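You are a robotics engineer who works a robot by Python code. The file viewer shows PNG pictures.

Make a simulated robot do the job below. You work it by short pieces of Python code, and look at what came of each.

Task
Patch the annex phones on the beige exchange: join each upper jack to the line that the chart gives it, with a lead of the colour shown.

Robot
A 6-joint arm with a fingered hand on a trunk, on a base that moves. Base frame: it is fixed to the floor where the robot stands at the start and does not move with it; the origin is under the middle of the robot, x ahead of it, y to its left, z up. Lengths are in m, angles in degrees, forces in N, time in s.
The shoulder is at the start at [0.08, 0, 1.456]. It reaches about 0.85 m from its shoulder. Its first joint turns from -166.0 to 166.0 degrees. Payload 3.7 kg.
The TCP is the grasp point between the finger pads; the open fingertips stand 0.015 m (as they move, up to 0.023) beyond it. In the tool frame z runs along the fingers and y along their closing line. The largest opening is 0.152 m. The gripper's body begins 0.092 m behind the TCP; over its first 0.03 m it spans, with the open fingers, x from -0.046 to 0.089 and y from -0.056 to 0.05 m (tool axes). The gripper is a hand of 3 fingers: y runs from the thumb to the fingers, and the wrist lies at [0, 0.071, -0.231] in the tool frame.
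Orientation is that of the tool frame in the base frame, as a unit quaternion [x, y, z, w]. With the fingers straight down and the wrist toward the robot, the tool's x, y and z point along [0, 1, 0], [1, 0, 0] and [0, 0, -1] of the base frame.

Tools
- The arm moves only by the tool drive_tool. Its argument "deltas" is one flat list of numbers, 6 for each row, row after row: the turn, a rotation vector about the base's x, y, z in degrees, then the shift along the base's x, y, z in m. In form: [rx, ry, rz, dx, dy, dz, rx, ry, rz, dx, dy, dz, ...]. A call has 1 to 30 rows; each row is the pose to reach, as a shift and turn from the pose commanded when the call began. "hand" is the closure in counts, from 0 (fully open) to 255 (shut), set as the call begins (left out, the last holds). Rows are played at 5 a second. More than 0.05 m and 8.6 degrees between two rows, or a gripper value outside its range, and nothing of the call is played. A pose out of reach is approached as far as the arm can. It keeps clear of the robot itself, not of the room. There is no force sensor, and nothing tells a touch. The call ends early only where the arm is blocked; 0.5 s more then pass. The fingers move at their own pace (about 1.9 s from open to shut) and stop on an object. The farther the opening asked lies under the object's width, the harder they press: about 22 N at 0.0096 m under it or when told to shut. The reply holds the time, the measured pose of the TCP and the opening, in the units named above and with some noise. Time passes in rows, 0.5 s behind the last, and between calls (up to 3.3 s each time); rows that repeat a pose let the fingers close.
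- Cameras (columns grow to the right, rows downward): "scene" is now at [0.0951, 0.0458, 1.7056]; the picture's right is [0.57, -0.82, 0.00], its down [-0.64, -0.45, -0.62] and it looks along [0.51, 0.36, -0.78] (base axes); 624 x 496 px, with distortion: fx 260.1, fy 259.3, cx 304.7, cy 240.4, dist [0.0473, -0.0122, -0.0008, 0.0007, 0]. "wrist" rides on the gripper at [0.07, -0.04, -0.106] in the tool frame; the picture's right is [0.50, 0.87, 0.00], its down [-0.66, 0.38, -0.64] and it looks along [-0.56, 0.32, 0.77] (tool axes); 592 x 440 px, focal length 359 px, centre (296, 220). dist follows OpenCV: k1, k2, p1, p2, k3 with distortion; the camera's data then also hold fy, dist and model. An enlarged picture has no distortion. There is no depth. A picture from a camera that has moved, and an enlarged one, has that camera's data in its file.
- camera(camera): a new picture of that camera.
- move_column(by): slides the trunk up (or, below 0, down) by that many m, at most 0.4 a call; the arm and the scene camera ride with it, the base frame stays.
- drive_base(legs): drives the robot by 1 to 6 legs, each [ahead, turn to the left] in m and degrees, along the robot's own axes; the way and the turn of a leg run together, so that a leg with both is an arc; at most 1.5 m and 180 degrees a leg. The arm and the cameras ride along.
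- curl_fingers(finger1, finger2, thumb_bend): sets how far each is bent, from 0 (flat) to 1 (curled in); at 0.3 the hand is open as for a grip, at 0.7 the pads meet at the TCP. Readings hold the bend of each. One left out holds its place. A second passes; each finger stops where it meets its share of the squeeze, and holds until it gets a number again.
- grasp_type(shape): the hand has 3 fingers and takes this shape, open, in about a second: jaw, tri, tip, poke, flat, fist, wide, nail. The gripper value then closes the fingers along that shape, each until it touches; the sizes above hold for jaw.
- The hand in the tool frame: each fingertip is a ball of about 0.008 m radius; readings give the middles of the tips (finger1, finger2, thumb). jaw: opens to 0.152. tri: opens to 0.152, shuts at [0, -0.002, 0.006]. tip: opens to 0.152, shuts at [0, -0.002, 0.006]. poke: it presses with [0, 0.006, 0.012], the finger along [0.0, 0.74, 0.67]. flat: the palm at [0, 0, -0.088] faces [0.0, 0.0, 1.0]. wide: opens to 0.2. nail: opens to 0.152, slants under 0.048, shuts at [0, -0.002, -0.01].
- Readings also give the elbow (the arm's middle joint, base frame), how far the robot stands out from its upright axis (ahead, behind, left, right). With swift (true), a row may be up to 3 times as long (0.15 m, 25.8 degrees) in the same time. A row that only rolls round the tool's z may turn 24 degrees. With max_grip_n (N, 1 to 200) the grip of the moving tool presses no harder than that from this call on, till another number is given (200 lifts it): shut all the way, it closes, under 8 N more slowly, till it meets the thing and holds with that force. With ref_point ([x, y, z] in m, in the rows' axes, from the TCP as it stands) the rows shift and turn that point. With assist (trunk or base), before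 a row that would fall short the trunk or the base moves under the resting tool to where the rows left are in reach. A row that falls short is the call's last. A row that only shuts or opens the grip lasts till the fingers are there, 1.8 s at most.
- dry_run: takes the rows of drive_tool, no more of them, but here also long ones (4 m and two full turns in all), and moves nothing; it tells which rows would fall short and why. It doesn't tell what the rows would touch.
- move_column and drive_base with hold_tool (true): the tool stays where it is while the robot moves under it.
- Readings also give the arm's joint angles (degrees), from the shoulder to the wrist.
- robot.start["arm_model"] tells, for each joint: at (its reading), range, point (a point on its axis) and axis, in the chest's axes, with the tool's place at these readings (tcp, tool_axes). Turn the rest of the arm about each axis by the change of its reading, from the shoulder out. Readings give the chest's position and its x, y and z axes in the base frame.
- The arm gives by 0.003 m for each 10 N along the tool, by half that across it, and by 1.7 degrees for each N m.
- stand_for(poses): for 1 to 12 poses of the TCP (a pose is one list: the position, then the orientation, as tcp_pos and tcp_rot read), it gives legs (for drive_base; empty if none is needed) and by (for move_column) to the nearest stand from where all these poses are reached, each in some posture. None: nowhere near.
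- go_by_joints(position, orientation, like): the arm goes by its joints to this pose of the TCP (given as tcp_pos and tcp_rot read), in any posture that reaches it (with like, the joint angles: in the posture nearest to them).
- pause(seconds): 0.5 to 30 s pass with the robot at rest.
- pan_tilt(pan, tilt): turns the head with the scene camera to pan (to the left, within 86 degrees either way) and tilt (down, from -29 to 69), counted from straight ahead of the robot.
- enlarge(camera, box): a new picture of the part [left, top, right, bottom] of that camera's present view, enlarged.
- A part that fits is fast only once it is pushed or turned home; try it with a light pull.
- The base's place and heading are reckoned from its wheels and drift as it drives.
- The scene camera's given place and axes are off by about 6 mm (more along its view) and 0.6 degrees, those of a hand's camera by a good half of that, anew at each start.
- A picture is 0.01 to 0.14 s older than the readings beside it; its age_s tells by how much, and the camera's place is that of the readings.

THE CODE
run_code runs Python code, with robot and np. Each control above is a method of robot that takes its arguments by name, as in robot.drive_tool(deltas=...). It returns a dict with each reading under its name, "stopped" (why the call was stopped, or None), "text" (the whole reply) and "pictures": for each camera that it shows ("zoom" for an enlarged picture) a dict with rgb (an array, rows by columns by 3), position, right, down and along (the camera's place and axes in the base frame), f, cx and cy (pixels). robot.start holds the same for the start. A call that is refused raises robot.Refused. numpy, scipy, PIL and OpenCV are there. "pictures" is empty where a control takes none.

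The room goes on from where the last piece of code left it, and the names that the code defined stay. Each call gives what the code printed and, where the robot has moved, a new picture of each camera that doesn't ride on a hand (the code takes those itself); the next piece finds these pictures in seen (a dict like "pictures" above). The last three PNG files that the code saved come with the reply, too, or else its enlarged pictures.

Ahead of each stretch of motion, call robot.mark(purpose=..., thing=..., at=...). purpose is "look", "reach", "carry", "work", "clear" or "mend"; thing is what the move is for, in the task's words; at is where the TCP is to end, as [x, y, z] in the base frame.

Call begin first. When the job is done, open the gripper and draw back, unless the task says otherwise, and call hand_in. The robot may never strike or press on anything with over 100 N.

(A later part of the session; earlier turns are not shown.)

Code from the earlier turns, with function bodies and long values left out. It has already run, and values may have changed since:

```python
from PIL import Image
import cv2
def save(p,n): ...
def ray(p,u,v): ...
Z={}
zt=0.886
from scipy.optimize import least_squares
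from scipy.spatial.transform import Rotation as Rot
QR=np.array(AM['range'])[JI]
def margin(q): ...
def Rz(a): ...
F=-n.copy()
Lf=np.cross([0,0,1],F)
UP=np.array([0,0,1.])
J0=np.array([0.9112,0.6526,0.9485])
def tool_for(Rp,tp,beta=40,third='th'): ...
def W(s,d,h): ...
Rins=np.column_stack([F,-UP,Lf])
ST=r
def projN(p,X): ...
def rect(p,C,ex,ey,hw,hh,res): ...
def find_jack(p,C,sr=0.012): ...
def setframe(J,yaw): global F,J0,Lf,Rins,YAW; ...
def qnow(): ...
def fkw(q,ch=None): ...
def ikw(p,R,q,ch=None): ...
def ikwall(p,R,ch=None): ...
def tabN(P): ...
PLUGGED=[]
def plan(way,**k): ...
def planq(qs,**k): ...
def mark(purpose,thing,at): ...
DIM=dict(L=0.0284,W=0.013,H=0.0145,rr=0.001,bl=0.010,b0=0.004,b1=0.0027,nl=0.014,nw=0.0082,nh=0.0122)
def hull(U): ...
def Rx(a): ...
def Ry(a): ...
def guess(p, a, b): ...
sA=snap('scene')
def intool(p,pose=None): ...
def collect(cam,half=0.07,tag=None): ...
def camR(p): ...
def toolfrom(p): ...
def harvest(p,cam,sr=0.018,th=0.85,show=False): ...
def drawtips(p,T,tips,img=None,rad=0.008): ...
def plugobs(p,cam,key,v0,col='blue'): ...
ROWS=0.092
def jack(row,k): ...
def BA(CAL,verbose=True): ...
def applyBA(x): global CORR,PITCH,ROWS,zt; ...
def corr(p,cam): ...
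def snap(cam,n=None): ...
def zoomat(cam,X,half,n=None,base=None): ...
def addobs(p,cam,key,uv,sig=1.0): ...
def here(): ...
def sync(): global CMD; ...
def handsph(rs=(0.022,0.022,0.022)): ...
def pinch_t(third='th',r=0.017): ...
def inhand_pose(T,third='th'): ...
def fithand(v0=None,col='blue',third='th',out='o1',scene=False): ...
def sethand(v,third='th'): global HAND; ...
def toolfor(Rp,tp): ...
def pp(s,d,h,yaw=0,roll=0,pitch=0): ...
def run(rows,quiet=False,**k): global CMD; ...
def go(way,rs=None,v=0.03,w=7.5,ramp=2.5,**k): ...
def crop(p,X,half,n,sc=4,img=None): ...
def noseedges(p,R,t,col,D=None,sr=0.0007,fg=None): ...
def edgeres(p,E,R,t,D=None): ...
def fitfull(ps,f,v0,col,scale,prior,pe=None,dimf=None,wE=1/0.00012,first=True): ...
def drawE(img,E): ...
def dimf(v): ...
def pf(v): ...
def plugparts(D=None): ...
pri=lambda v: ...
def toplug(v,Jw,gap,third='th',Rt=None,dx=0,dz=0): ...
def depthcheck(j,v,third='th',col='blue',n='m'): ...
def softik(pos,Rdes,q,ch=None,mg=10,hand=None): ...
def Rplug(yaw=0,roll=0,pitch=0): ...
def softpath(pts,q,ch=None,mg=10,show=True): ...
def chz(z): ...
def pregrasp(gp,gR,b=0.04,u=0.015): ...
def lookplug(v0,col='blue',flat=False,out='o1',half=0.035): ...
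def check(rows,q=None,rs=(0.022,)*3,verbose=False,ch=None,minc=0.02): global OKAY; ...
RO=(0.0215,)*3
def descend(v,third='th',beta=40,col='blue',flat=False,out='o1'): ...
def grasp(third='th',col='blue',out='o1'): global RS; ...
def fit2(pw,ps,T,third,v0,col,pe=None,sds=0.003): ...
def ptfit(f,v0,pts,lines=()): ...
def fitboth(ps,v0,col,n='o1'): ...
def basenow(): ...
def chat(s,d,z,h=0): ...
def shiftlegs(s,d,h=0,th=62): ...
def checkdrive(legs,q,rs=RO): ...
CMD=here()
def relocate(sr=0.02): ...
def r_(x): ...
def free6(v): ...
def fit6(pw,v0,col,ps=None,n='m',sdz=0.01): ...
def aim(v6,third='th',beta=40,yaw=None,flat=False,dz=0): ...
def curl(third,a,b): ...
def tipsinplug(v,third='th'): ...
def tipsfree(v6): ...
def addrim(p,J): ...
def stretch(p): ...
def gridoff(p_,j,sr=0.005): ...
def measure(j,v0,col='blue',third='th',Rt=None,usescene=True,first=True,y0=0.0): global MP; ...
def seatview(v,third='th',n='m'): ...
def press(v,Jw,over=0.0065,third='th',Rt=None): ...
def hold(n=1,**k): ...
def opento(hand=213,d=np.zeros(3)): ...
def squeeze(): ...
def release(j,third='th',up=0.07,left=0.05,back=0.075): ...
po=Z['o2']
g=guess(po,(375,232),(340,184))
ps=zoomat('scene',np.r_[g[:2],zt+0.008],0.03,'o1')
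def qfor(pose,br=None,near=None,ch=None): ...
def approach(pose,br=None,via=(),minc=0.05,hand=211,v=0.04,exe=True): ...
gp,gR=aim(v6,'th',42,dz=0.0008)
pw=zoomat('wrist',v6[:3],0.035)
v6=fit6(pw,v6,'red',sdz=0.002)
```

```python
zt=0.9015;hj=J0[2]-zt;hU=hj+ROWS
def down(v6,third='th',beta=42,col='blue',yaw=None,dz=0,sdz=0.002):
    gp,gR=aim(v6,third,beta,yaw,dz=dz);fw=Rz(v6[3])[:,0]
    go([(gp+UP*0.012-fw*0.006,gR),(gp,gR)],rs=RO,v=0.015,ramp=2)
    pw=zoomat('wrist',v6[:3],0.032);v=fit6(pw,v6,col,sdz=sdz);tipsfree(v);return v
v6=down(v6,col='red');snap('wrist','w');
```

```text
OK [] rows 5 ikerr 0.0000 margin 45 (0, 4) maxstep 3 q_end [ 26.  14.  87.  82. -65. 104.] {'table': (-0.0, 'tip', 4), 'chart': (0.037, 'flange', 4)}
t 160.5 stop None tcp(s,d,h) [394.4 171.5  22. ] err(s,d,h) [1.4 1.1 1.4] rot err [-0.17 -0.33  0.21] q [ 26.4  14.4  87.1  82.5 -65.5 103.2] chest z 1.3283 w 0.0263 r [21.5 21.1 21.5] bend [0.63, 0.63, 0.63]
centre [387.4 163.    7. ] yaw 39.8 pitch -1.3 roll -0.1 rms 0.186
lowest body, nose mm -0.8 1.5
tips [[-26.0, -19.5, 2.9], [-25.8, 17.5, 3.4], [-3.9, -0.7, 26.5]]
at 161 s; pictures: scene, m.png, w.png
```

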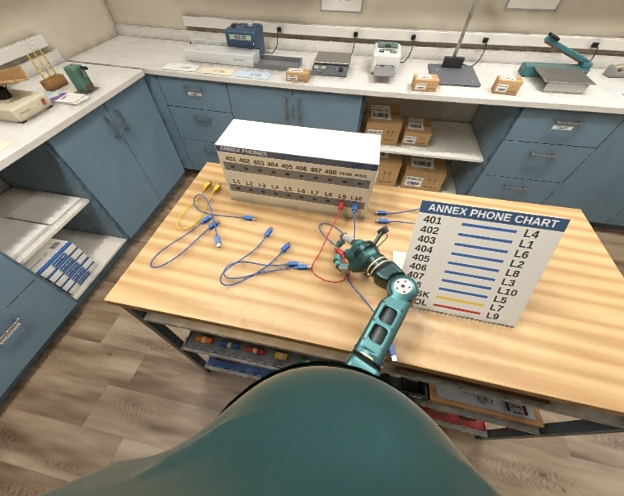

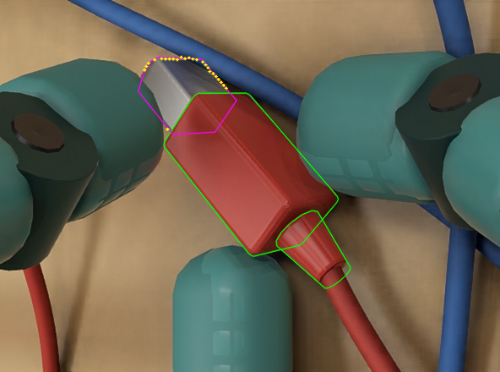

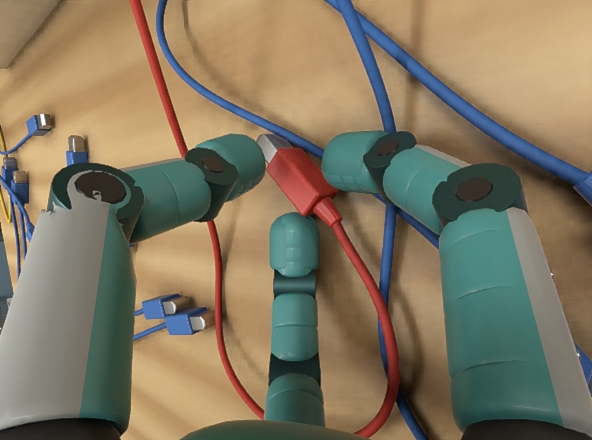

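```python
def nudge(v6,third='th',xt=-0.0228,zt_=0.0008,maxdown=0.002):
    T=here();R_,t_=free6(v6);tp=np.array([R_.T@(T[0]+T[1]@x-t_) for x in np.array(ST['fingertips'])]);idx=[i for i,k in enumerate(('f1','f2','th')) if k!=third]
    m=tp[idx].mean(0);Rh=Rz(v6[3]);d=np.array([xt-m[0],-m[1],np.clip(zt_-m[2],-maxdown,0.002)]);print('nudge',(d*1000).round(1))
    if np.abs(d).max()>0.0012: run(plan([(CMD[0]+Rh@d,CMD[1])],v=0.004,ramp=1),quiet=True)
nudge(v6);squeeze()
vh,ph=fithand(np.array([0,0,0,-1,0,0.]),'red');tipsinplug(vh)
```

```text
nudge [ 3.1  1.  -2. ]
t 164.1 stop None tcp(s,d,h) [391.9 168.1  20.6] err(s,d,h) [ 1.7 -0.6  2. ] rot err [-0.16 -0.45  0.13] q [ 25.8  14.5  86.6  82.7 -64.9 102.7] chest z 1.3283 w 0.005 r [14.2 14.2  1.9] bend [0.67, 0.67, 0.72]
[[0.0126, 0.0065, 0.0062], [-0.0122, 0.0072, 0.0062], [-0.0004, -0.0019, 0.003]]
in hand: shift mm [-0.4 -0.9  0.2] pitch,yaw,roll [-5.8  0.9  3.4] rms 0.258
tips in plug frame [[-19.8, -11.6, 4.6], [-19.9, 13.1, 2.6], [-15.8, 1.8, 11.9]]
at 164 s; pictures: scene, o1.png
```

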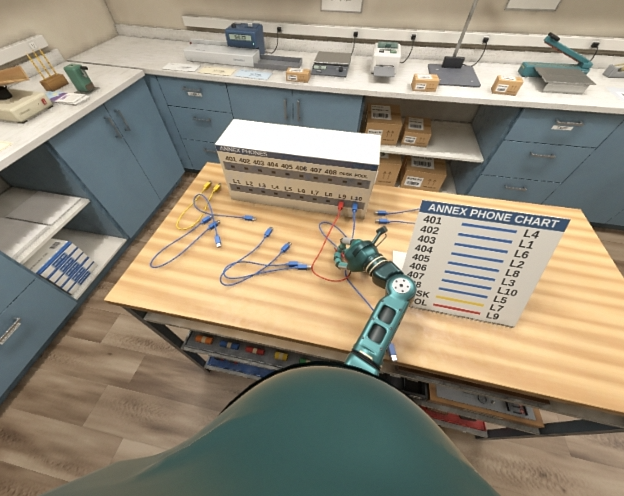

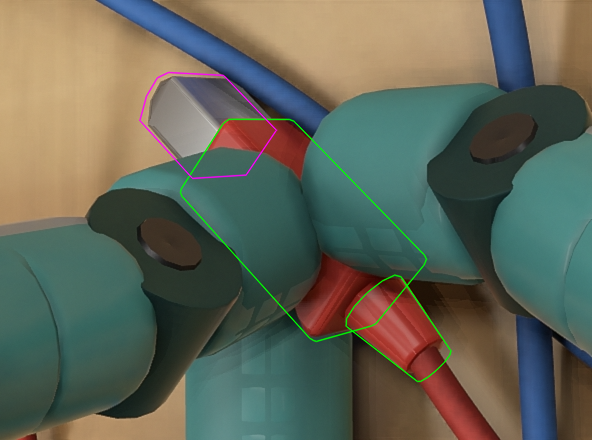

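```python
RS=(0.014,0.014,0.002);vh=np.array([0,0,0,-2,0,0.]);sethand(vh)
for g_ in (0.012,-0.02): print([q.round(0) for q in ikwall(*toplug(vh,jack(1,10),g_))])
```

```text
[array([ -9.,  24.,  79., -49., -19., 137.]), array([ -9.,  24.,  79., 131.,  19., -43.])]
[array([ -8.,  30.,  68., -58., -16., 147.]), array([ -8.,  30.,  68., 122.,  16., -33.])]
at 164 s; pictures: none, as the robot has not moved
```

```python
pre=toplug(vh,jack(1,10),0.009);qe=qfor(pre,-1)
Q=softpath([(0.385,0.155,0.06,38,3),(0.39,0.13,0.14,20,42),(0.405,0.07,0.165,6,78)],qnow(),mg=4)
rows=planq(Q+[qe],v=0.033);check(rows,rs=RS);assert OKAY
mark('carry','red lead, plug to POOL',pre[0])
run(rows);print(ST['fingertips']);sync();zoomat('scene',W(0.38,0.2,0.03),0.2,'o2')
vh,Jw,T=measure((1,10),vh,'red');tipsinplug(vh)
```

```text
[385. 155.  60.] q [ 26.  14.  99.  76. -64. 114.] dev 1 wrist [0.53 0.35 0.17]
[390. 130. 140.] q [  7.   7. 120.  35. -45. 111.] dev 2 wrist [0.41 0.38 0.22]
[405.  70. 165.] q [ -6.  15. 102.  -7. -28. 108.] dev 2 wrist [0.33 0.32 0.19]
OK [] rows 18 ikerr 0.0000 margin 27 (8, 2) maxstep 17 q_end [ -9.  24.  78. -49. -18. 138.] {'table': (0.007, 'tip', 0), 'exch': (0.026, 'fing', 17), 'chart': (0.04, 'flange', 0), 'plugs': (0.051, 'fing', 17)}
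t 168.2 stop None tcp(s,d,h) [399.6  41.5 151.5] err(s,d,h) [-0.1 -1.1 -0.7] rot err [-0.26 -0.01 -0.05] q [ -8.8  24.2  77.9 -49.3 -18.4 137.5] chest z 1.3282 w 0.004 r [14.2 13.1  3. ] bend [0.68, 0.68, 0.73]
[[0.0126, 0.0065, 0.0062], [-0.0107, 0.0075, 0.0059], [-0.0002, 0.003, 0.0008]]
sync [ 0.4 -0.5 -1.1] [-0.32  0.02  0.02]
inhand [-0.  -0.4 -2.8] [ 2.7  0.7 -0.5] rms 0.21 nE [38, 20] off {'wrist': [-0.3, 1.2], 'scene': [-0.1, -0.1]}
tip-jack (right,gap,up) [ 6.2  9.  -2.1] rot(F,up,left) [-0.8 -4.7  0.8]
tips in plug frame [[-20.3, -12.2, 6.9], [-20.8, 11.1, 6.6], [-22.3, 0.6, 13.1]]
at 168 s; pictures: scene, o2.png, m.png
```

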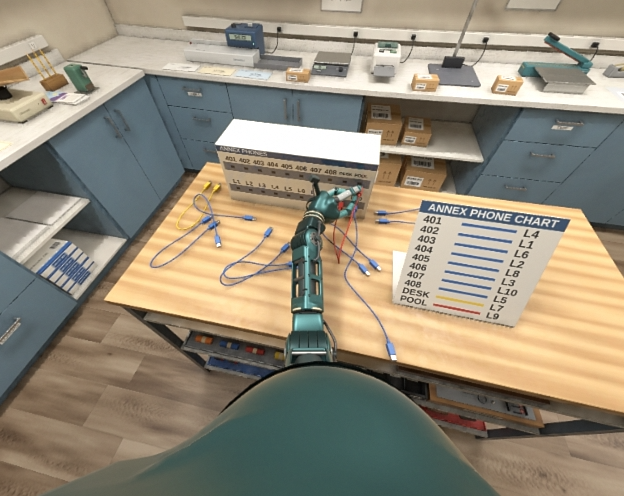

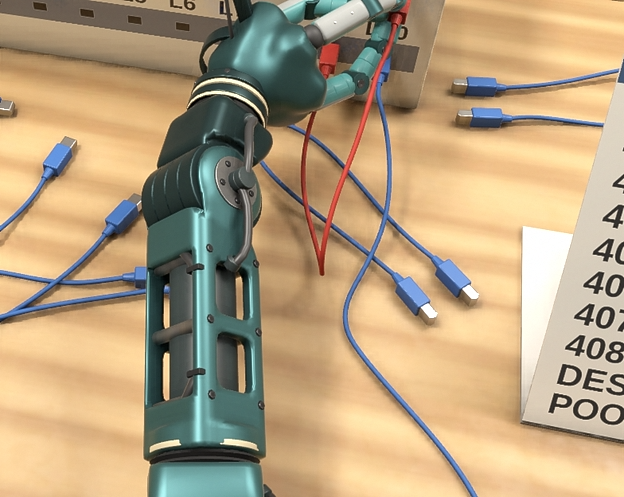

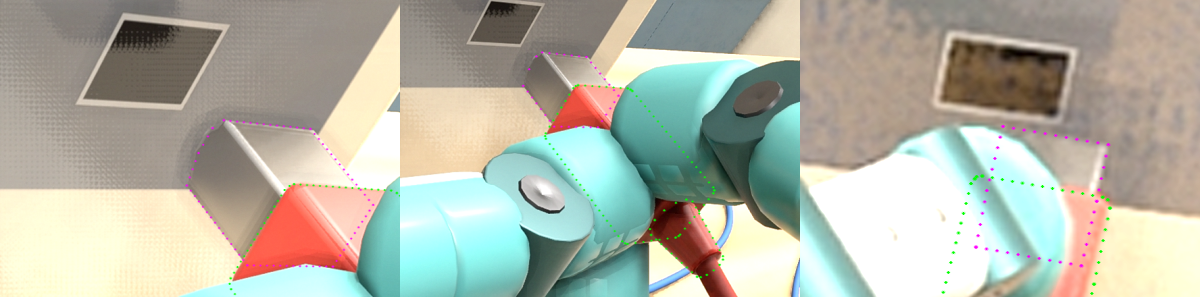

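```python
def align(j,v,Jw,col='blue',third='th',Rt=None,gap=0.003,**k):
    mark('work','plug into jack %s%d'%('LU'[j[0]],j[1]),toplug(v,Jw,-0.0133,third,Rt)[0])
    go([toplug(v,Jw,gap,third,Rt)],v=0.005,w=2.5,ramp=1.5,quiet=True);sync()
    return measure(j,v,col,third,Rt,first=False,**k)
vh,Jw,T=align((1,10),vh,Jw,'red')
```

```text
OK [] rows 4 ikerr 0.0000 margin 36 (0, 5) maxstep 7 q_end [ -7.  23.  79. -32. -14. 121.] {'exch': (0.022, 'fing', 3), 'plugs': (0.048, 'fing', 3)}
sync [0.3 2.  1.2] [ 0.07 -0.36 -0.38]
inhand [ 0.6 -0.  -3.4] [ 3.2  0.6 -0.7] rms 0.21 nE [28, 12] off {'wrist': [0.1, 0.4], 'scene': [-0.0, -0.1]}
tip-jack (right,gap,up) [1.1 4.5 1.9] rot(F,up,left) [-0.1 -0.8 -0.4]
at 170 s; pictures: scene, m.png
```

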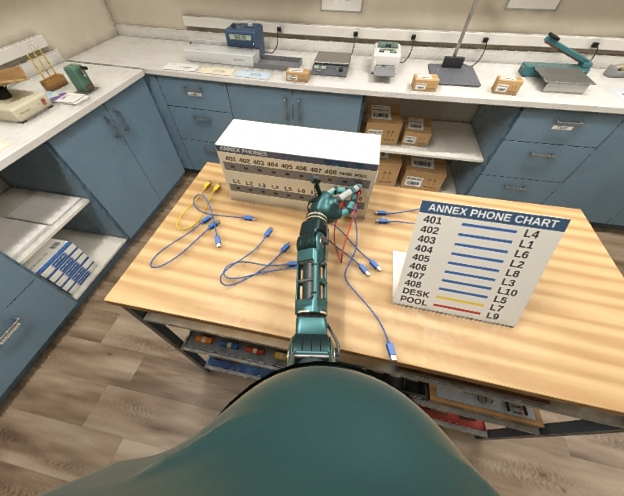

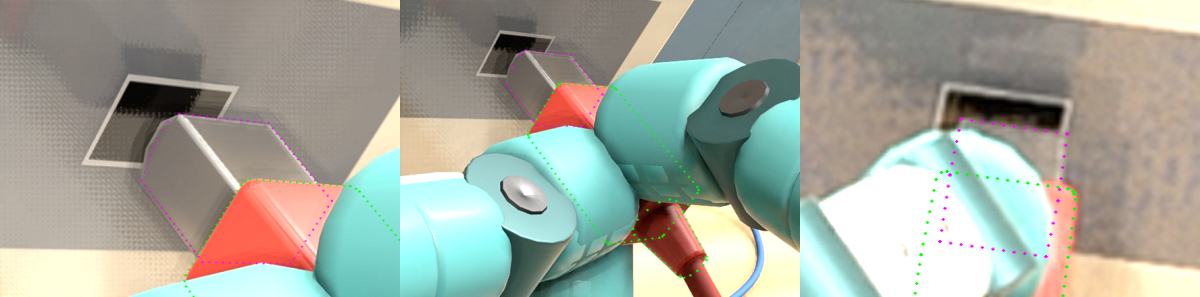

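```python
def gridoff3(j):
    base=snap('wrist');H,Wd=base['rgb'].shape[:2];O=[]
    for r_ in (0,1):
        for k in range(max(1,j[1]-3),min(10,j[1]+2)+1):
            C=jack(r_,k)
            if (r_,k) in PLUGGED or (C-base['position'])@base['along']<0.04: continue
            u_=projN(base,C)
            if not(15<u_[0]<Wd-15 and 12<u_[1]<H-12): continue
            p=zoomat('wrist',C,0.02,base=base);X,sc=find_jack(p,C,0.005)
            if sc>0.78: O.append((C,ray(p,*projN(p,X)),sc,(r_,k)))
    if not O: return None
    def res(o): return np.concatenate([np.cross(C+o-r[0],r[1])/(0.00015 if sc>0.86 else 0.0003) for C,r,sc,_ in O]+[o/0.002])
    s=least_squares(res,np.zeros(3),x_scale=1e-3,loss='soft_l1');print('grid',[(k,round(sc,2)) for _,_,sc,k in O],'offset(right,nearer,up)',(np.array([-s.x@Lf,-s.x@F,s.x[2]])*1000).round(1))
    return s.x
def measure(j,v0,col='blue',third='th',Rt=None,usescene=True,first=True,y0=0.0):
    global MP
    T=here();f=inhand_pose(T,third);R_,t_=f(v0);Rt=Rins if Rt is None else Rt
    pw=zoomat('wrist',t_-R_[:,0]*0.010,0.026);pn=zoomat('wrist',t_+R_[:,0]*0.012,0.014)
    psn=zoomat('scene',jack(*j)-F*0.01,0.03);ow=gridoff3(j);os_=gridoff(psn,j)
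    if ow is None: ow=np.zeros(3);print('no jack seen by the wrist camera')
    Jw=jack(*j)+ow;pe=[addrim(pn,Jw)];ps_=dict(psn)
    if os_ is not None: ps_['position']=psn['position']-os_+ow
    pc=addrim(crop(ps_,t_+R_[:,0]*0.012,50,None,4),Jw)
    if usescene and os_ is not None: pe.append(pc)
    v,e,Es=fitfull([pw],f,v0,col,[1e-3]*3+[2]*3,lambda v:np.array([(v[1]-y0)/0.0005,v[4]/2.5,v[5]/3])*2,pe=pe,first=first)
    R_,t_=f(v);tip=t_+R_[:,0]*DIM['nl'];MP=dict(pn=pn,pw=pw,pc=pc,f=f,Jw=Jw)
    print('inhand',(v[:3]*1000).round(1),v[3:].round(1),'rms %.2f'%e,'nE',[len(E) for E in Es])
    print('tip-jack (right,gap,up)',((tabN(tip)-tabN(Jw))*1000).round(1),'rot(F,up,left)',(np.array([F,UP,Lf])@Rot.from_matrix(R_@Rt.T).as_rotvec(degrees=True)).round(1))
    def ov(p):
        im=(stretch(p) if np.median(p['rgb'])<105 else p)['rgb'].copy()
        for x,c in zip(plugparts()[:3],((0,255,0),(0,255,0),(255,0,255))):
            for u_ in (lambda H:np.concatenate([np.linspace(a,b,max(2,int(np.linalg.norm(a-b)/9))) for a,b in zip(H,np.roll(H,-1,0))]))(hull(projN(p,t_+x@R_.T))): cv2.circle(im,tuple((u_*16).astype(int).tolist()),14,c,-1,cv2.LINE_AA,4)
        for a,b in ((1,1),(1,-1),(-1,-1),(-1,1)): cv2.circle(im,tuple((projN(p,Jw+a*0.0066*Lf+b*0.0048*UP)*16).astype(int).tolist()),36,(255,0,0),-1,cv2.LINE_AA,4)
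        return im
    Image.fromarray(np.hstack([cv2.resize(ov(pn),(400,297),interpolation=cv2.INTER_AREA),cv2.resize(ov(pw),(400,297),interpolation=cv2.INTER_AREA),ov(pc)[:297]])).save('m.png')
    return v,Jw,T
vh,Jw,T=measure((1,10),vh,'red',first=False)
```

```text
grid [((1, 9), 0.84)] offset(right,nearer,up) [ 0.2 -0.1  0.3]
inhand [ 0.7  0.  -3.5] [ 3.2  0.6 -0.5] rms 0.21 nE [28, 11]
tip-jack (right,gap,up) [1.1 4.5 2. ] rot(F,up,left) [ 0.  -0.8 -0.4]
at 170 s; pictures: m.png
```

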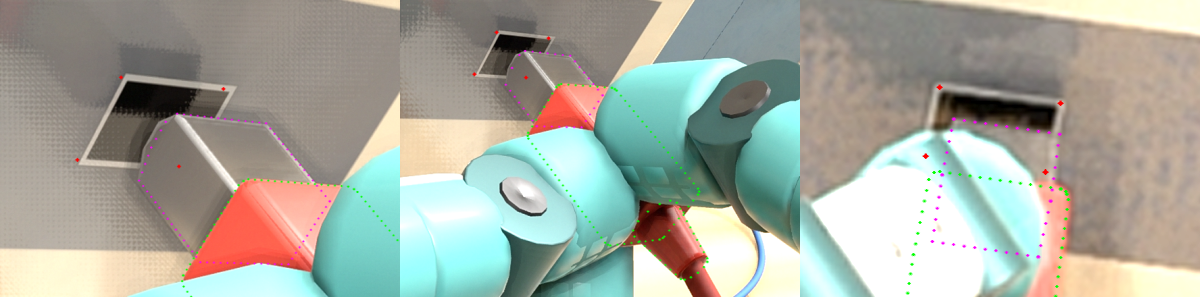

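```python
RIM=[0.00655,0.0047]
def find_rim(p,C,sr=0.004,dims=None,res=0.0001):
    a0,b0=dims or RIM
    im,ok,a,b=rect(p,C,-Lf,-UP,sr+a0+0.0012,sr+b0+0.0012,res)
    g=cv2.GaussianBlur(np.log(im.astype('f4').mean(2)+15),(0,0),1.0);ppm=p['f']/((C-p['position'])@p['along']);k=int(round(max(0.00055,2.2/ppm if p['cam']=='scene' else 0)/res))
    rv=np.clip(np.minimum(g-np.roll(g,k,1),g-np.roll(g,-k,1)),-0.02,0.25)*ok;rh=np.clip(np.minimum(g-np.roll(g,k,0),g-np.roll(g,-k,0)),-0.02,0.25)*ok
    A,B=a0/res,b0/res
    sv=cv2.blur(rv,(1,int(2*B)//2*2-7));sh=cv2.blur(rh,(int(2*A)//2*2-7,1))
    sft=lambda m,dx,dy:cv2.warpAffine(m,np.array([[1,0,-dx],[0,1,-dy]],float),m.shape[::-1])
    parts=[sft(sv,-A,0),sft(sv,A,0),sft(sh,0,-B),sft(sh,0,B)];m=cv2.GaussianBlur(sum(parts),(0,0),1.0)
    m[:,np.abs(a)>sr]=-1;m[np.abs(b)>sr]=-1;i,j=np.unravel_index(m.argmax(),m.shape)
    if m[i-1:i+2,j-1:j+2].min()<=-1: return None,0
    di=0.5*(m[i-1,j]-m[i+1,j])/(m[i-1,j]-2*m[i,j]+m[i+1,j]);dj=0.5*(m[i,j-1]-m[i,j+1])/(m[i,j-1]-2*m[i,j]+m[i,j+1])
    pv=[x[i,j] for x in parts]
    return C-Lf*(a[j]+dj*res)-UP*(b[i]+di*res),float(min(pv[0]+pv[1],pv[2]+pv[3]))
p=zoomat('wrist',jack(1,9),0.02,'o1');im,ok,a,b=rect(p,jack(1,9),-Lf,-UP,0.01,0.008,0.00005);g=im.astype(float).mean(2)
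pr=g[120:200].mean(0);print(a[40+pr[40:120].argmax()],a[280+pr[280:360].argmax()]);pr=g[:,120:280].mean(1);print(b[30+pr[30:100].argmax()],b[220+pr[220:300].argmax()])
for j in [(1,10),(1,9),(1,8),(1,7)]:
    for cam in ('wrist','scene'):
        X,sc=find_rim(zoomat(cam,jack(*j),0.02),jack(*j));print(j,cam,None if X is None else ((tabN(X)-tabN(jack(*j)))*1000).round(2),round(sc,3))
```

```text
-0.0066500000000000005 0.0069500000000000004
-0.005050000000000001 0.0045000000000000005
(1, 10) wrist [0.69 0.   0.52] 0.236
(1, 10) scene [-0.22  0.    0.36] 0.153
(1, 9) wrist [ 0.56 -0.    0.57] 0.23
(1, 9) scene [ 0.34  0.   -0.27] 0.183
(1, 8) wrist [-0.18 -0.    0.61] 0.182
(1, 8) scene [-0.36  0.    0.44] 0.146
(1, 7) wrist None 0
(1, 7) scene [1.89 0.   1.24] -0.015
at 170 s; pictures: o1.png
```

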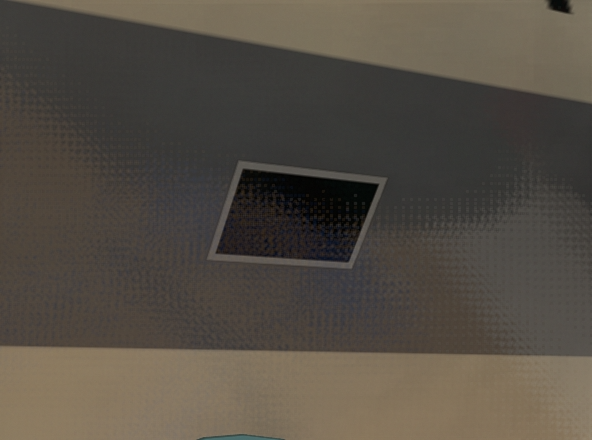

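```python
RIM=[0.00675,0.0048]
def gridoff3(j):
    base=snap('wrist');H,Wd=base['rgb'].shape[:2];O=[]
    for r_ in (0,1):
        for k in range(max(1,j[1]-3),min(10,j[1]+2)+1):
            C=jack(r_,k)
            if (r_,k) in PLUGGED or (C-base['position'])@base['along']<0.04: continue
            u_=projN(base,C)
            if not(15<u_[0]<Wd-15 and 12<u_[1]<H-12): continue
            p=zoomat('wrist',C,0.02,base=base);X,sc=find_rim(p,C,0.0045)
            if sc>0.08: O.append((C,ray(p,*projN(p,X)),sc,(r_,k),((tabN(X)-tabN(C))[[0,2]]*1000).round(1).tolist()))
    if not O: return None
    def res(o): return np.concatenate([np.cross(C+o-r[0],r[1])/(0.00006 if k==tuple(j) else 0.00015) for C,r,sc,k,_ in O]+[o/0.0015])
    s=least_squares(res,np.zeros(3),x_scale=1e-3,loss='soft_l1');print('grid',[(k,round(sc,2),d) for _,_,sc,k,d in O],'offset(right,nearer,up)',(np.array([-s.x@Lf,-s.x@F,s.x[2]])*1000).round(1))
    return s.x
def gridoff(p_,j,sr=0.005):
    L=[]
    for r_ in (0,1):
        for k in range(max(1,j[1]-2),min(10,j[1]+2)+1):
            if (r_,k) in PLUGGED: continue
            X,sc=find_jack(p_,jack(r_,k),sr)
            if sc>0.85: L.append(X-jack(r_,k))
    return np.median(L,0) if L else None
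def addrim(p,J):
    m=np.zeros(p['rgb'].shape[:2],'u1');P=lambda a,b:(projN(p,np.array([J+x*a*Lf+y*b*UP for x,y in ((1,1),(1,-1),(-1,-1),(-1,1))]))*16).astype(np.int32)
    cv2.fillPoly(m,[P(0.0075,0.0056)],1,8,4);cv2.fillPoly(m,[P(0.006,0.004)],0,8,4);p['rim']=m;return p
vh,Jw,T=measure((1,10),vh,'red',first=False)
```

```text
grid [((1, 8), 0.25, [-0.4, 0.3]), ((1, 9), 0.35, [0.2, 0.3]), ((1, 10), 0.24, [0.9, 0.3])] offset(right,nearer,up) [-0.7  1.4  1.3]
inhand [ 0.2 -0.4 -2.9] [ 3.4  0.8 -1. ] rms 0.20 nE [28, 8]
tip-jack (right,gap,up) [1.3 3.5 1.2] rot(F,up,left) [-0.4 -1.  -0.2]
at 170 s; pictures: m.png
```

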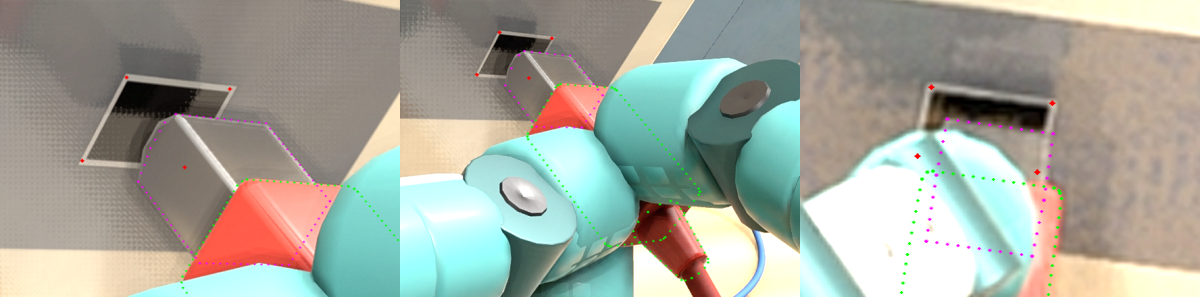

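```python
def press(v,Jw,over=0.007,third='th',Rt=None,g0=0.0015):
    a=toplug(v,Jw,g0,third,Rt);rows=[((CMD[0]+a[0])/2,a[1]),a] if np.linalg.norm(a[0]-CMD[0])>0.003 else [a]
    b=toplug(v,Jw,-0.0133-over,third,Rt)
    for t in (0.08,0.25,0.45,0.65,0.82,0.94,1.0): rows.append((a[0]+(b[0]-a[0])*t,b[1]))
    check(rows,rs=RS);run(rows);seatview(v,third)
press(vh,Jw)
```

```text
OK [] rows 8 ikerr 0.0000 margin 49 (7, 5) maxstep 5 q_end [ -6.  27.  73. -32. -11. 123.] {'exch': (0.001, 'tip', 7), 'plugs': (0.039, 'fing', 7)}
t 171.7 stop None tcp(s,d,h) [395.8  20.4 154.4] err(s,d,h) [-0.3  4.5  1.1] rot err [-0.35  0.25  0.22] q [ -6.1  26.4  74.2 -29.7 -11.5 119.8] chest z 1.3287 w 0.0041 r [13.7 13.1  3. ] bend [0.68, 0.68, 0.73]
body front (if unslipped) depth -2.3 lag [-1.5  3.4  1.1] tips [[0.0119, 0.0067, 0.0052], [-0.0107, 0.0075, 0.0059], [-0.0002, 0.003, 0.0008]]
at 172 s; pictures: scene, m.png
```

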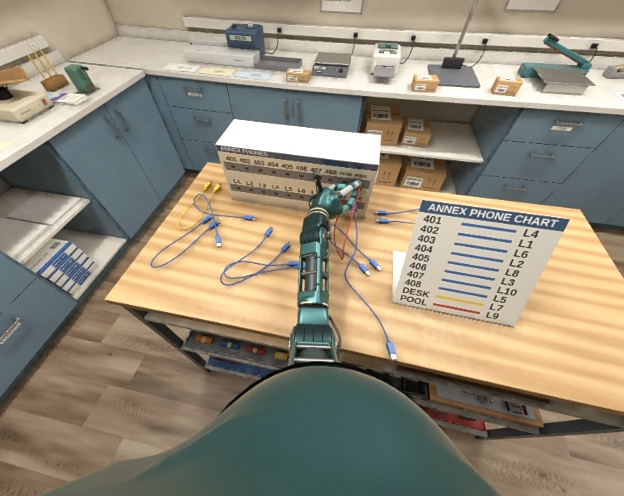

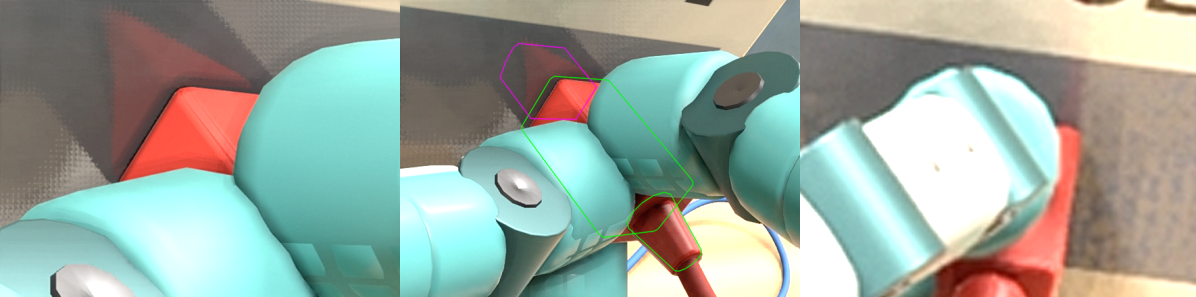

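```python
def edgepic(v,third='th'):
    T=here();R_,t_=inhand_pose(T,third)(v);p=zoomat('wrist',t_,0.008);u_=projN(p,t_+(Lf*0.004+UP*0.003)*0);c=crop(p,t_,190,None,1.05)
    return (stretch(c) if np.median(c['rgb'])<115 else c)['rgb'][:298,:398],((tabN(T[0])-tabN(CMD[0]))*1000).round(1)
def seatpull(v,third='th',extra=0.002,pull=0.0095):
    a,la=edgepic(v,third)
    if extra: run([(CMD[0]+F*extra,CMD[1])],quiet=True)
    b,lb=edgepic(v,third)
    run(plan([(CMD[0]-F*pull,CMD[1])],v=0.005,ramp=1),quiet=True);c,lc=edgepic(v,third)
    print('lags',la,lb,lc,ST['fingertips']);Image.fromarray(np.hstack([a,b,c])).save('m.png')
seatpull(vh)
```

```text
lags [-1.5  3.4  1.1] [-1.4  5.   1.1] [ 0.7 -2.7 -1.5] [[0.0119, 0.0067, 0.0052], [-0.011, 0.0054, 0.006], [-0.0004, 0.0033, 0.0015]]
at 174 s; pictures: scene, m.png
```

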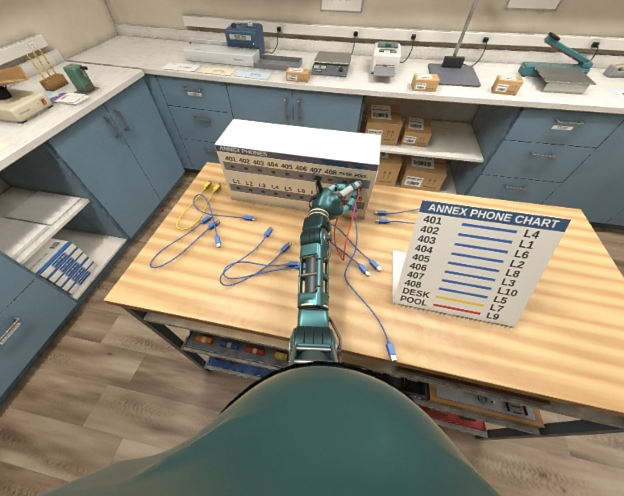

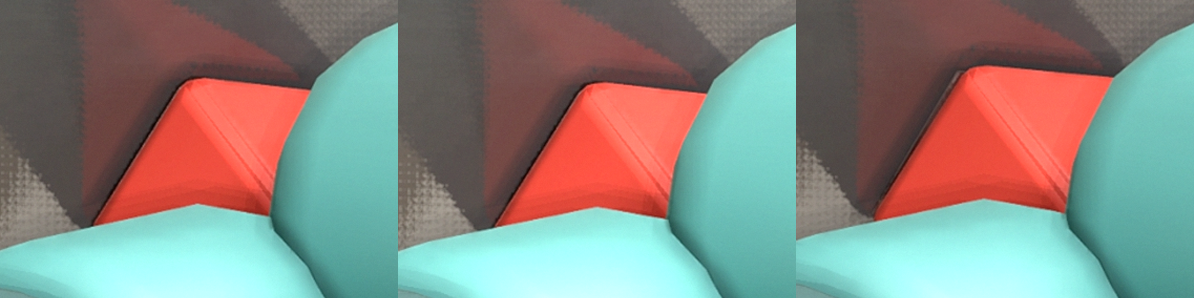

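```python
run([(CMD[0]+F*0.003,CMD[1])],quiet=True)
release((1,10),up=0.06,left=0.07)
pw=zoomat('wrist',jack(1,10)-F*0.012,0.025);ps=zoomat('scene',jack(0,10)+UP*0.045+Lf*0.02,0.06,'o1');save(pw,'o3.png')
zoomat('scene',W(0.2,0.22,0.0),0.16,'o2');
```

```text
t 175.6 stop None tcp(s,d,h) [396.3  20.2 152.2] err(s,d,h) [ 0.1 -0.2 -1.1] rot err [-0.22  0.13  0.24] q [ -6.   26.1  74.8 -28.  -11.5 118.2] chest z 1.3283 w 0.0109 r [20.  19.3  8.5] bend [0.64, 0.64, 0.69]
[[0.0173, 0.0101, 0.0062], [-0.0168, 0.0095, 0.0061], [-0.0001, -0.0085, 0.006]]
OK [] rows 7 ikerr 0.0000 margin 45 (2, 5) maxstep 6 q_end [-18.  19. 100. -35. -33. 121.] {'exch': (0.006, 'tip', 0), 'plugs': (0.0, 'tip', 0)}
t 177.4 stop None tcp(s,d,h) [326.4  93.1 212.9] err(s,d,h) [ 0.3 -2.3 -0.4] rot err [-0.12  0.19  0.3 ] q [-18.   19.2  99.6 -33.6 -32.6 119.7] chest z 1.3283 w 0.0112 r [20.  19.3  9.7] bend [0.64, 0.64, 0.69]
at 177 s; pictures: scene, o1.png, o3.png, o2.png
```

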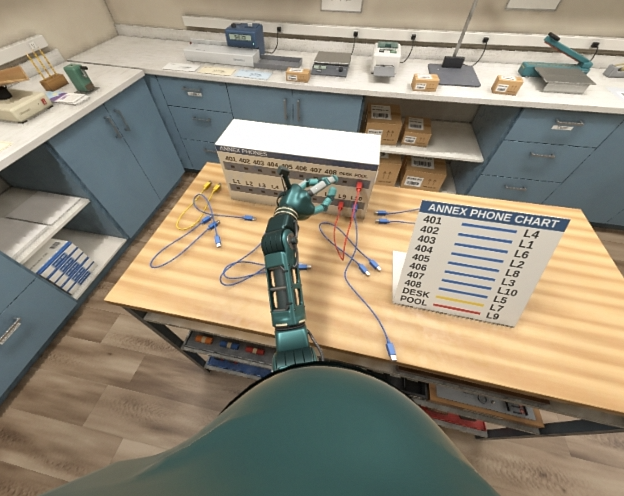

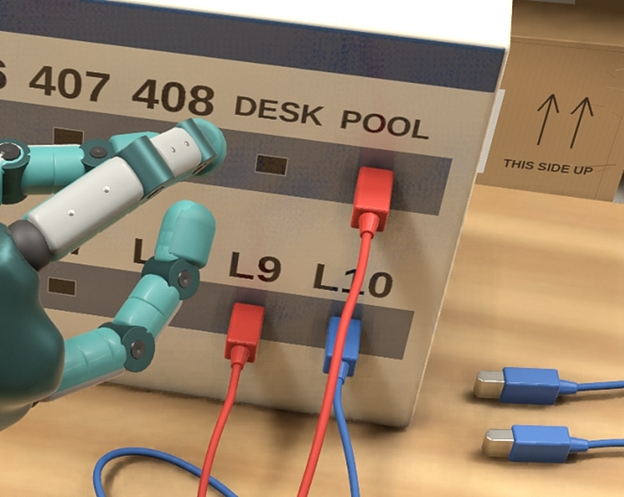

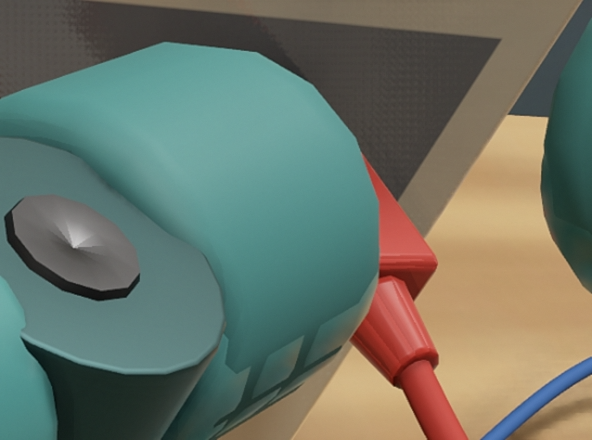

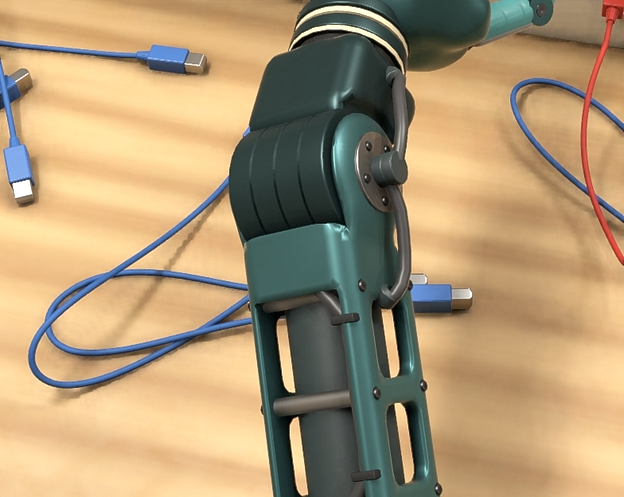

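```python
ps=corr(sA,'scene') if False else None
w=snap('wrist','w')
v6=np.r_[W(0.150,0.10,0.0075),YAW-10,0,0]
gp,gR=aim(v6,'th',42);mark('reach','blue lead for 405-L8, first plug',gp)
pg=pregrasp(gp,gR,0.045,0.02);print([q.round(0) for q in ikwall(*pg)],[q.round(0) for q in ikwall(gp,gR)],[q.round(0) for q in ikwall(*tool_for(Rins,jack(0,8),36))])
```

```text
[array([ -37.,   25.,   82.,  -74.,  -53., -112.]), array([-37.,  25.,  82., 106.,  53.,  68.])] [array([-34.,  29.,  64., -85., -47., -96.]), array([-34.,  29.,  64.,  95.,  47.,  84.])] [array([ -17.,   35.,   40., -133.,  -22., -135.]), array([-17.,  35.,  40.,  47.,  22.,  45.])]
at 177 s; pictures: w.png
```

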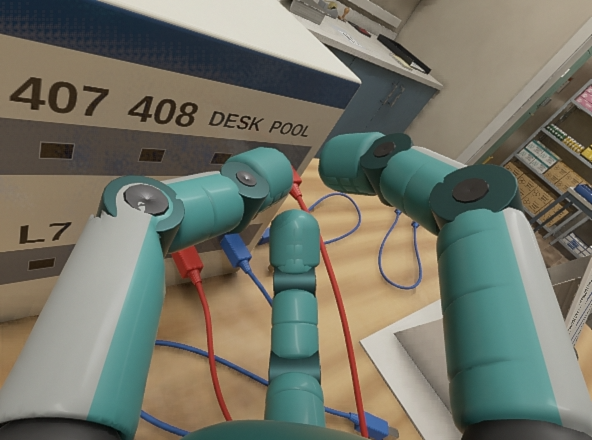

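```python
import inspect, types
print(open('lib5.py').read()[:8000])
p=snap('scene','s0')
```

```text
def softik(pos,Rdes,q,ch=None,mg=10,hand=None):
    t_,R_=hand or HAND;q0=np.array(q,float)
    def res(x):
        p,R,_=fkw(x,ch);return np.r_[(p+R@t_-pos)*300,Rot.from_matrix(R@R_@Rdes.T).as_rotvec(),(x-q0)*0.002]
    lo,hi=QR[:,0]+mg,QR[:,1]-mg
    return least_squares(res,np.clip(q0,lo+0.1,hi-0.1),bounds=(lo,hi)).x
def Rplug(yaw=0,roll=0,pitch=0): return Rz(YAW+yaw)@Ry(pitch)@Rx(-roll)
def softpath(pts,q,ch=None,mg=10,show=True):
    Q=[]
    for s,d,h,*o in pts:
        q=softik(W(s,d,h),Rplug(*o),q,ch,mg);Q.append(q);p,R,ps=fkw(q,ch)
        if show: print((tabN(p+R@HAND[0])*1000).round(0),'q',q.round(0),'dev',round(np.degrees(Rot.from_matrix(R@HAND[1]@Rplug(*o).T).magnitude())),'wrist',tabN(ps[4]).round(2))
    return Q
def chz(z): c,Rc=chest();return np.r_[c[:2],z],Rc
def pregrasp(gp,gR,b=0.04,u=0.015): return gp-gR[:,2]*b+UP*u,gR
at 177 s; pictures: s0.png
```

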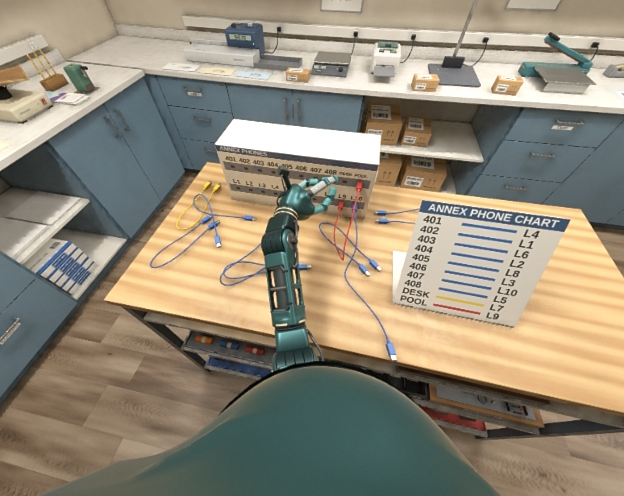

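```python
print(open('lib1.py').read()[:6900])
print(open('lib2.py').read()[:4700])
z=zoomat('scene',W(0.15,0.2,0),0.22,'z0')
```

```text
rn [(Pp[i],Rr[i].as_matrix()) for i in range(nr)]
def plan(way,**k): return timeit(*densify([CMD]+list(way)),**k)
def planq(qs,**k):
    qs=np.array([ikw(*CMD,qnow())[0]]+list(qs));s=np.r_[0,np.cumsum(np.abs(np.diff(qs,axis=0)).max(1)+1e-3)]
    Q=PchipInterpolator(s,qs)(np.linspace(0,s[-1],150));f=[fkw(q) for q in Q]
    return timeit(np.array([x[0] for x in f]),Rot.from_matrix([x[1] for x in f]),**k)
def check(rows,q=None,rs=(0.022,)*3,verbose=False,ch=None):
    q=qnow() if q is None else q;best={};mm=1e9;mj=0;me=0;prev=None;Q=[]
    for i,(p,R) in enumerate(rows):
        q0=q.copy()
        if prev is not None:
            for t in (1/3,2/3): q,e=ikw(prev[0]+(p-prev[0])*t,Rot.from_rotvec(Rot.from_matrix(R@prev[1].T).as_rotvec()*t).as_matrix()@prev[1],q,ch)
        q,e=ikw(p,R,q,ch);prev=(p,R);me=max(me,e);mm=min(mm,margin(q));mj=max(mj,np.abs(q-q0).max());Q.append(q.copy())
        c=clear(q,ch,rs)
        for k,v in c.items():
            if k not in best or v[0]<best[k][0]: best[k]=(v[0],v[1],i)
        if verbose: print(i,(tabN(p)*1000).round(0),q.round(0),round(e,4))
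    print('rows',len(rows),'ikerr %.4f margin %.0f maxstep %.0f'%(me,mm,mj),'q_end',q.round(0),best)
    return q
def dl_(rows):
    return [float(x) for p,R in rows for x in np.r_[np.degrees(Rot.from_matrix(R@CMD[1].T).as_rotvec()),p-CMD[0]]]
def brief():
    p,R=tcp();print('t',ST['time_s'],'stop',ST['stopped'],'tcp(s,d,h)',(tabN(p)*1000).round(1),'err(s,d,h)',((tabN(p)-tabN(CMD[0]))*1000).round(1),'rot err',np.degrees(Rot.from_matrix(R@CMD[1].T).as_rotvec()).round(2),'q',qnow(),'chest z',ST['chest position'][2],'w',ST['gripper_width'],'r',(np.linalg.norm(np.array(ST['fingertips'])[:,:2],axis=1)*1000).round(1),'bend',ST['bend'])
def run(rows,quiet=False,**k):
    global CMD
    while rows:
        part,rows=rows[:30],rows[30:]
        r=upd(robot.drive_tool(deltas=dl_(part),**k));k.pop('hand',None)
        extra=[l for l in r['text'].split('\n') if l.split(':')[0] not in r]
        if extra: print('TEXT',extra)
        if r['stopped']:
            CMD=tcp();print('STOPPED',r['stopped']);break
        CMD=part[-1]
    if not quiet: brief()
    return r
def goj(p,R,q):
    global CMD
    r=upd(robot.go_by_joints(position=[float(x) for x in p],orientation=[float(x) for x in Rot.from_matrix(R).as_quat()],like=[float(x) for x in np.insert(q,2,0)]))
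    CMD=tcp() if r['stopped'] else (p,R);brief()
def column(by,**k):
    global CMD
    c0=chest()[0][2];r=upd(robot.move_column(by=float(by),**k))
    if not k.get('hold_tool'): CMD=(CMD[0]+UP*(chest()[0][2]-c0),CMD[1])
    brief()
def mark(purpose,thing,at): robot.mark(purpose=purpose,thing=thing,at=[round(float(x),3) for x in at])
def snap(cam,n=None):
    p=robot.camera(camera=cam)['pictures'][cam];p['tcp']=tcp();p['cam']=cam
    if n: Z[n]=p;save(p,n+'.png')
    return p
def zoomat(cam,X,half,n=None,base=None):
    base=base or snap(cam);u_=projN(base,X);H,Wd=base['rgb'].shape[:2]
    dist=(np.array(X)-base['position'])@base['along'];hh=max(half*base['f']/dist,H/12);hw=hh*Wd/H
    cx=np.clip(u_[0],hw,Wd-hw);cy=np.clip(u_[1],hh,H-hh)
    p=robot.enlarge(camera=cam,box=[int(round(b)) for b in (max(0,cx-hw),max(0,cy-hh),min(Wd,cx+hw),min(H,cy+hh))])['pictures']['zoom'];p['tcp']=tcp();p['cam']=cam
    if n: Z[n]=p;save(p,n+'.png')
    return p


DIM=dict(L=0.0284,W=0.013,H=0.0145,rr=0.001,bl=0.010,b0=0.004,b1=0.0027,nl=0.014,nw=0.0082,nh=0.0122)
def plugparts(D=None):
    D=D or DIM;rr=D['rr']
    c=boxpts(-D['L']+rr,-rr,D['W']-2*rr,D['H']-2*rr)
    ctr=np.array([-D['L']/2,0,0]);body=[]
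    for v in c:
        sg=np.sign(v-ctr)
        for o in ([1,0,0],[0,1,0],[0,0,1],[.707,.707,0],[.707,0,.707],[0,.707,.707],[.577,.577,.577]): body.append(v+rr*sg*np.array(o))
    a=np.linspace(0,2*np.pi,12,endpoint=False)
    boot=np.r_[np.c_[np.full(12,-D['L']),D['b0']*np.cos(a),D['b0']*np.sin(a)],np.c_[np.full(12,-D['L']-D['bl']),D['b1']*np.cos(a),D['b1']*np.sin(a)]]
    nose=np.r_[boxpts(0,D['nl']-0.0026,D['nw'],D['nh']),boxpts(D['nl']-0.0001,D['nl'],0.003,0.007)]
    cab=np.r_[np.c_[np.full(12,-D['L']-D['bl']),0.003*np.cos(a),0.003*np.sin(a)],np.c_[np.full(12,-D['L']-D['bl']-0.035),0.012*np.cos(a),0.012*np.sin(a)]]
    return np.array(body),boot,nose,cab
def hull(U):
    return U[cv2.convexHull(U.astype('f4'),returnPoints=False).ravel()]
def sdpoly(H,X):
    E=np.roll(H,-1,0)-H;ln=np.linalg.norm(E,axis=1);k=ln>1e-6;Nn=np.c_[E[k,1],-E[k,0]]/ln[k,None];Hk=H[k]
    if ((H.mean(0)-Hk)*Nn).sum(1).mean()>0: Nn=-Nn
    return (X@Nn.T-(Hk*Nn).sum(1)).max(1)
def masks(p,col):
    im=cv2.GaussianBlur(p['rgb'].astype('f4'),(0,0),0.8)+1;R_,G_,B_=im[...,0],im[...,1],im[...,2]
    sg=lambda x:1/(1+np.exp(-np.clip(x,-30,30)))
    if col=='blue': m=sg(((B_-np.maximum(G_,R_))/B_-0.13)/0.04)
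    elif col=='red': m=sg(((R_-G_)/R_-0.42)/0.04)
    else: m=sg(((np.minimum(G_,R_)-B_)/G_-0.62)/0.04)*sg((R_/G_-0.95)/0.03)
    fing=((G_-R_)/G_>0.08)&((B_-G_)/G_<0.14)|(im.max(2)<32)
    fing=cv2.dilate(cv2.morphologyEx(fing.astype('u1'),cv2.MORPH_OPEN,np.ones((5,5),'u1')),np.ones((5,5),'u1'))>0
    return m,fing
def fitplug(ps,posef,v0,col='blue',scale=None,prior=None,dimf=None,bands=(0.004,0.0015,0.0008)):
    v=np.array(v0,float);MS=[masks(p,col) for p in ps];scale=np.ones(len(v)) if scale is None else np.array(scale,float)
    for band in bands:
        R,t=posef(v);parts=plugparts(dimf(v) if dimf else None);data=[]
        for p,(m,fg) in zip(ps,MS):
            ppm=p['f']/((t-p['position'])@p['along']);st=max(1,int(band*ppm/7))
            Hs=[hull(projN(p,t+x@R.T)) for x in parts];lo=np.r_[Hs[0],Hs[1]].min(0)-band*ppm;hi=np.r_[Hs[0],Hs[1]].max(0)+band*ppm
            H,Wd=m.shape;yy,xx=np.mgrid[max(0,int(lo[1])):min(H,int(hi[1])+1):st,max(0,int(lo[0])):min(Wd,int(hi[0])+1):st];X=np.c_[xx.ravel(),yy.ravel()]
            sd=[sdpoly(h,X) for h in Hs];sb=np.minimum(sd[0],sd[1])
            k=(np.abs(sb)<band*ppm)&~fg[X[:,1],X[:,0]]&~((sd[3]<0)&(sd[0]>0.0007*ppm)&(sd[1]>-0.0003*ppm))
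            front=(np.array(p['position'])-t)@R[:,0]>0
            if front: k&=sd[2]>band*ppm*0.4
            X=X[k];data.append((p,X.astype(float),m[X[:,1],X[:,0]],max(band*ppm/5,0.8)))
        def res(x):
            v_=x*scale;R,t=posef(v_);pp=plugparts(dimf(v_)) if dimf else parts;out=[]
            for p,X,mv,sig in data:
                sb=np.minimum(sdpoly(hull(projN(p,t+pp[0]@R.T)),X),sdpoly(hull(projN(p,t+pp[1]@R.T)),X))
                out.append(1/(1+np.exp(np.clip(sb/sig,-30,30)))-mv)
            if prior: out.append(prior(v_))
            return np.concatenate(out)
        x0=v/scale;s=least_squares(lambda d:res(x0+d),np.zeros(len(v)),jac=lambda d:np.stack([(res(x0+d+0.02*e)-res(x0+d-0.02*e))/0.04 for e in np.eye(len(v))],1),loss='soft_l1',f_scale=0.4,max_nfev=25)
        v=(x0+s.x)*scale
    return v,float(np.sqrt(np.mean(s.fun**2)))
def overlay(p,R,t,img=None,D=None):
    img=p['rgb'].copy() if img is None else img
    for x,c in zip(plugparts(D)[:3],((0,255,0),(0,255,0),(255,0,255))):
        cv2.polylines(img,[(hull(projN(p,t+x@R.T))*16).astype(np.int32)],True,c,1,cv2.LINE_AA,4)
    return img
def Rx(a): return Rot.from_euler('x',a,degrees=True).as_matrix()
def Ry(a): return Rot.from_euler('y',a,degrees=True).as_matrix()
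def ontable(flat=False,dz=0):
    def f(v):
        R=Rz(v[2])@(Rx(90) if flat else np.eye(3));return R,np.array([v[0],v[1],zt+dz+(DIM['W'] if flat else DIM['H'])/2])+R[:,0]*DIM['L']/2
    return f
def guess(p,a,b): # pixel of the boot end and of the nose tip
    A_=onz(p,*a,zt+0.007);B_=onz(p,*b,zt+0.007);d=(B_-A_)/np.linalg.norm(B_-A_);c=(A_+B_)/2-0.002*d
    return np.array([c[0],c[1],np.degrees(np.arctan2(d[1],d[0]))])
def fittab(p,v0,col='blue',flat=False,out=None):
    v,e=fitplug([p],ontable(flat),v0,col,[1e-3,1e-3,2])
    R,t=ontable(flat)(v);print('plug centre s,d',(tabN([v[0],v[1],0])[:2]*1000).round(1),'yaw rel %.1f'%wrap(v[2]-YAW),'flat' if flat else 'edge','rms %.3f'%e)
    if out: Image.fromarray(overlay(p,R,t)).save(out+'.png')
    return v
at 177 s; pictures: z0.png
```

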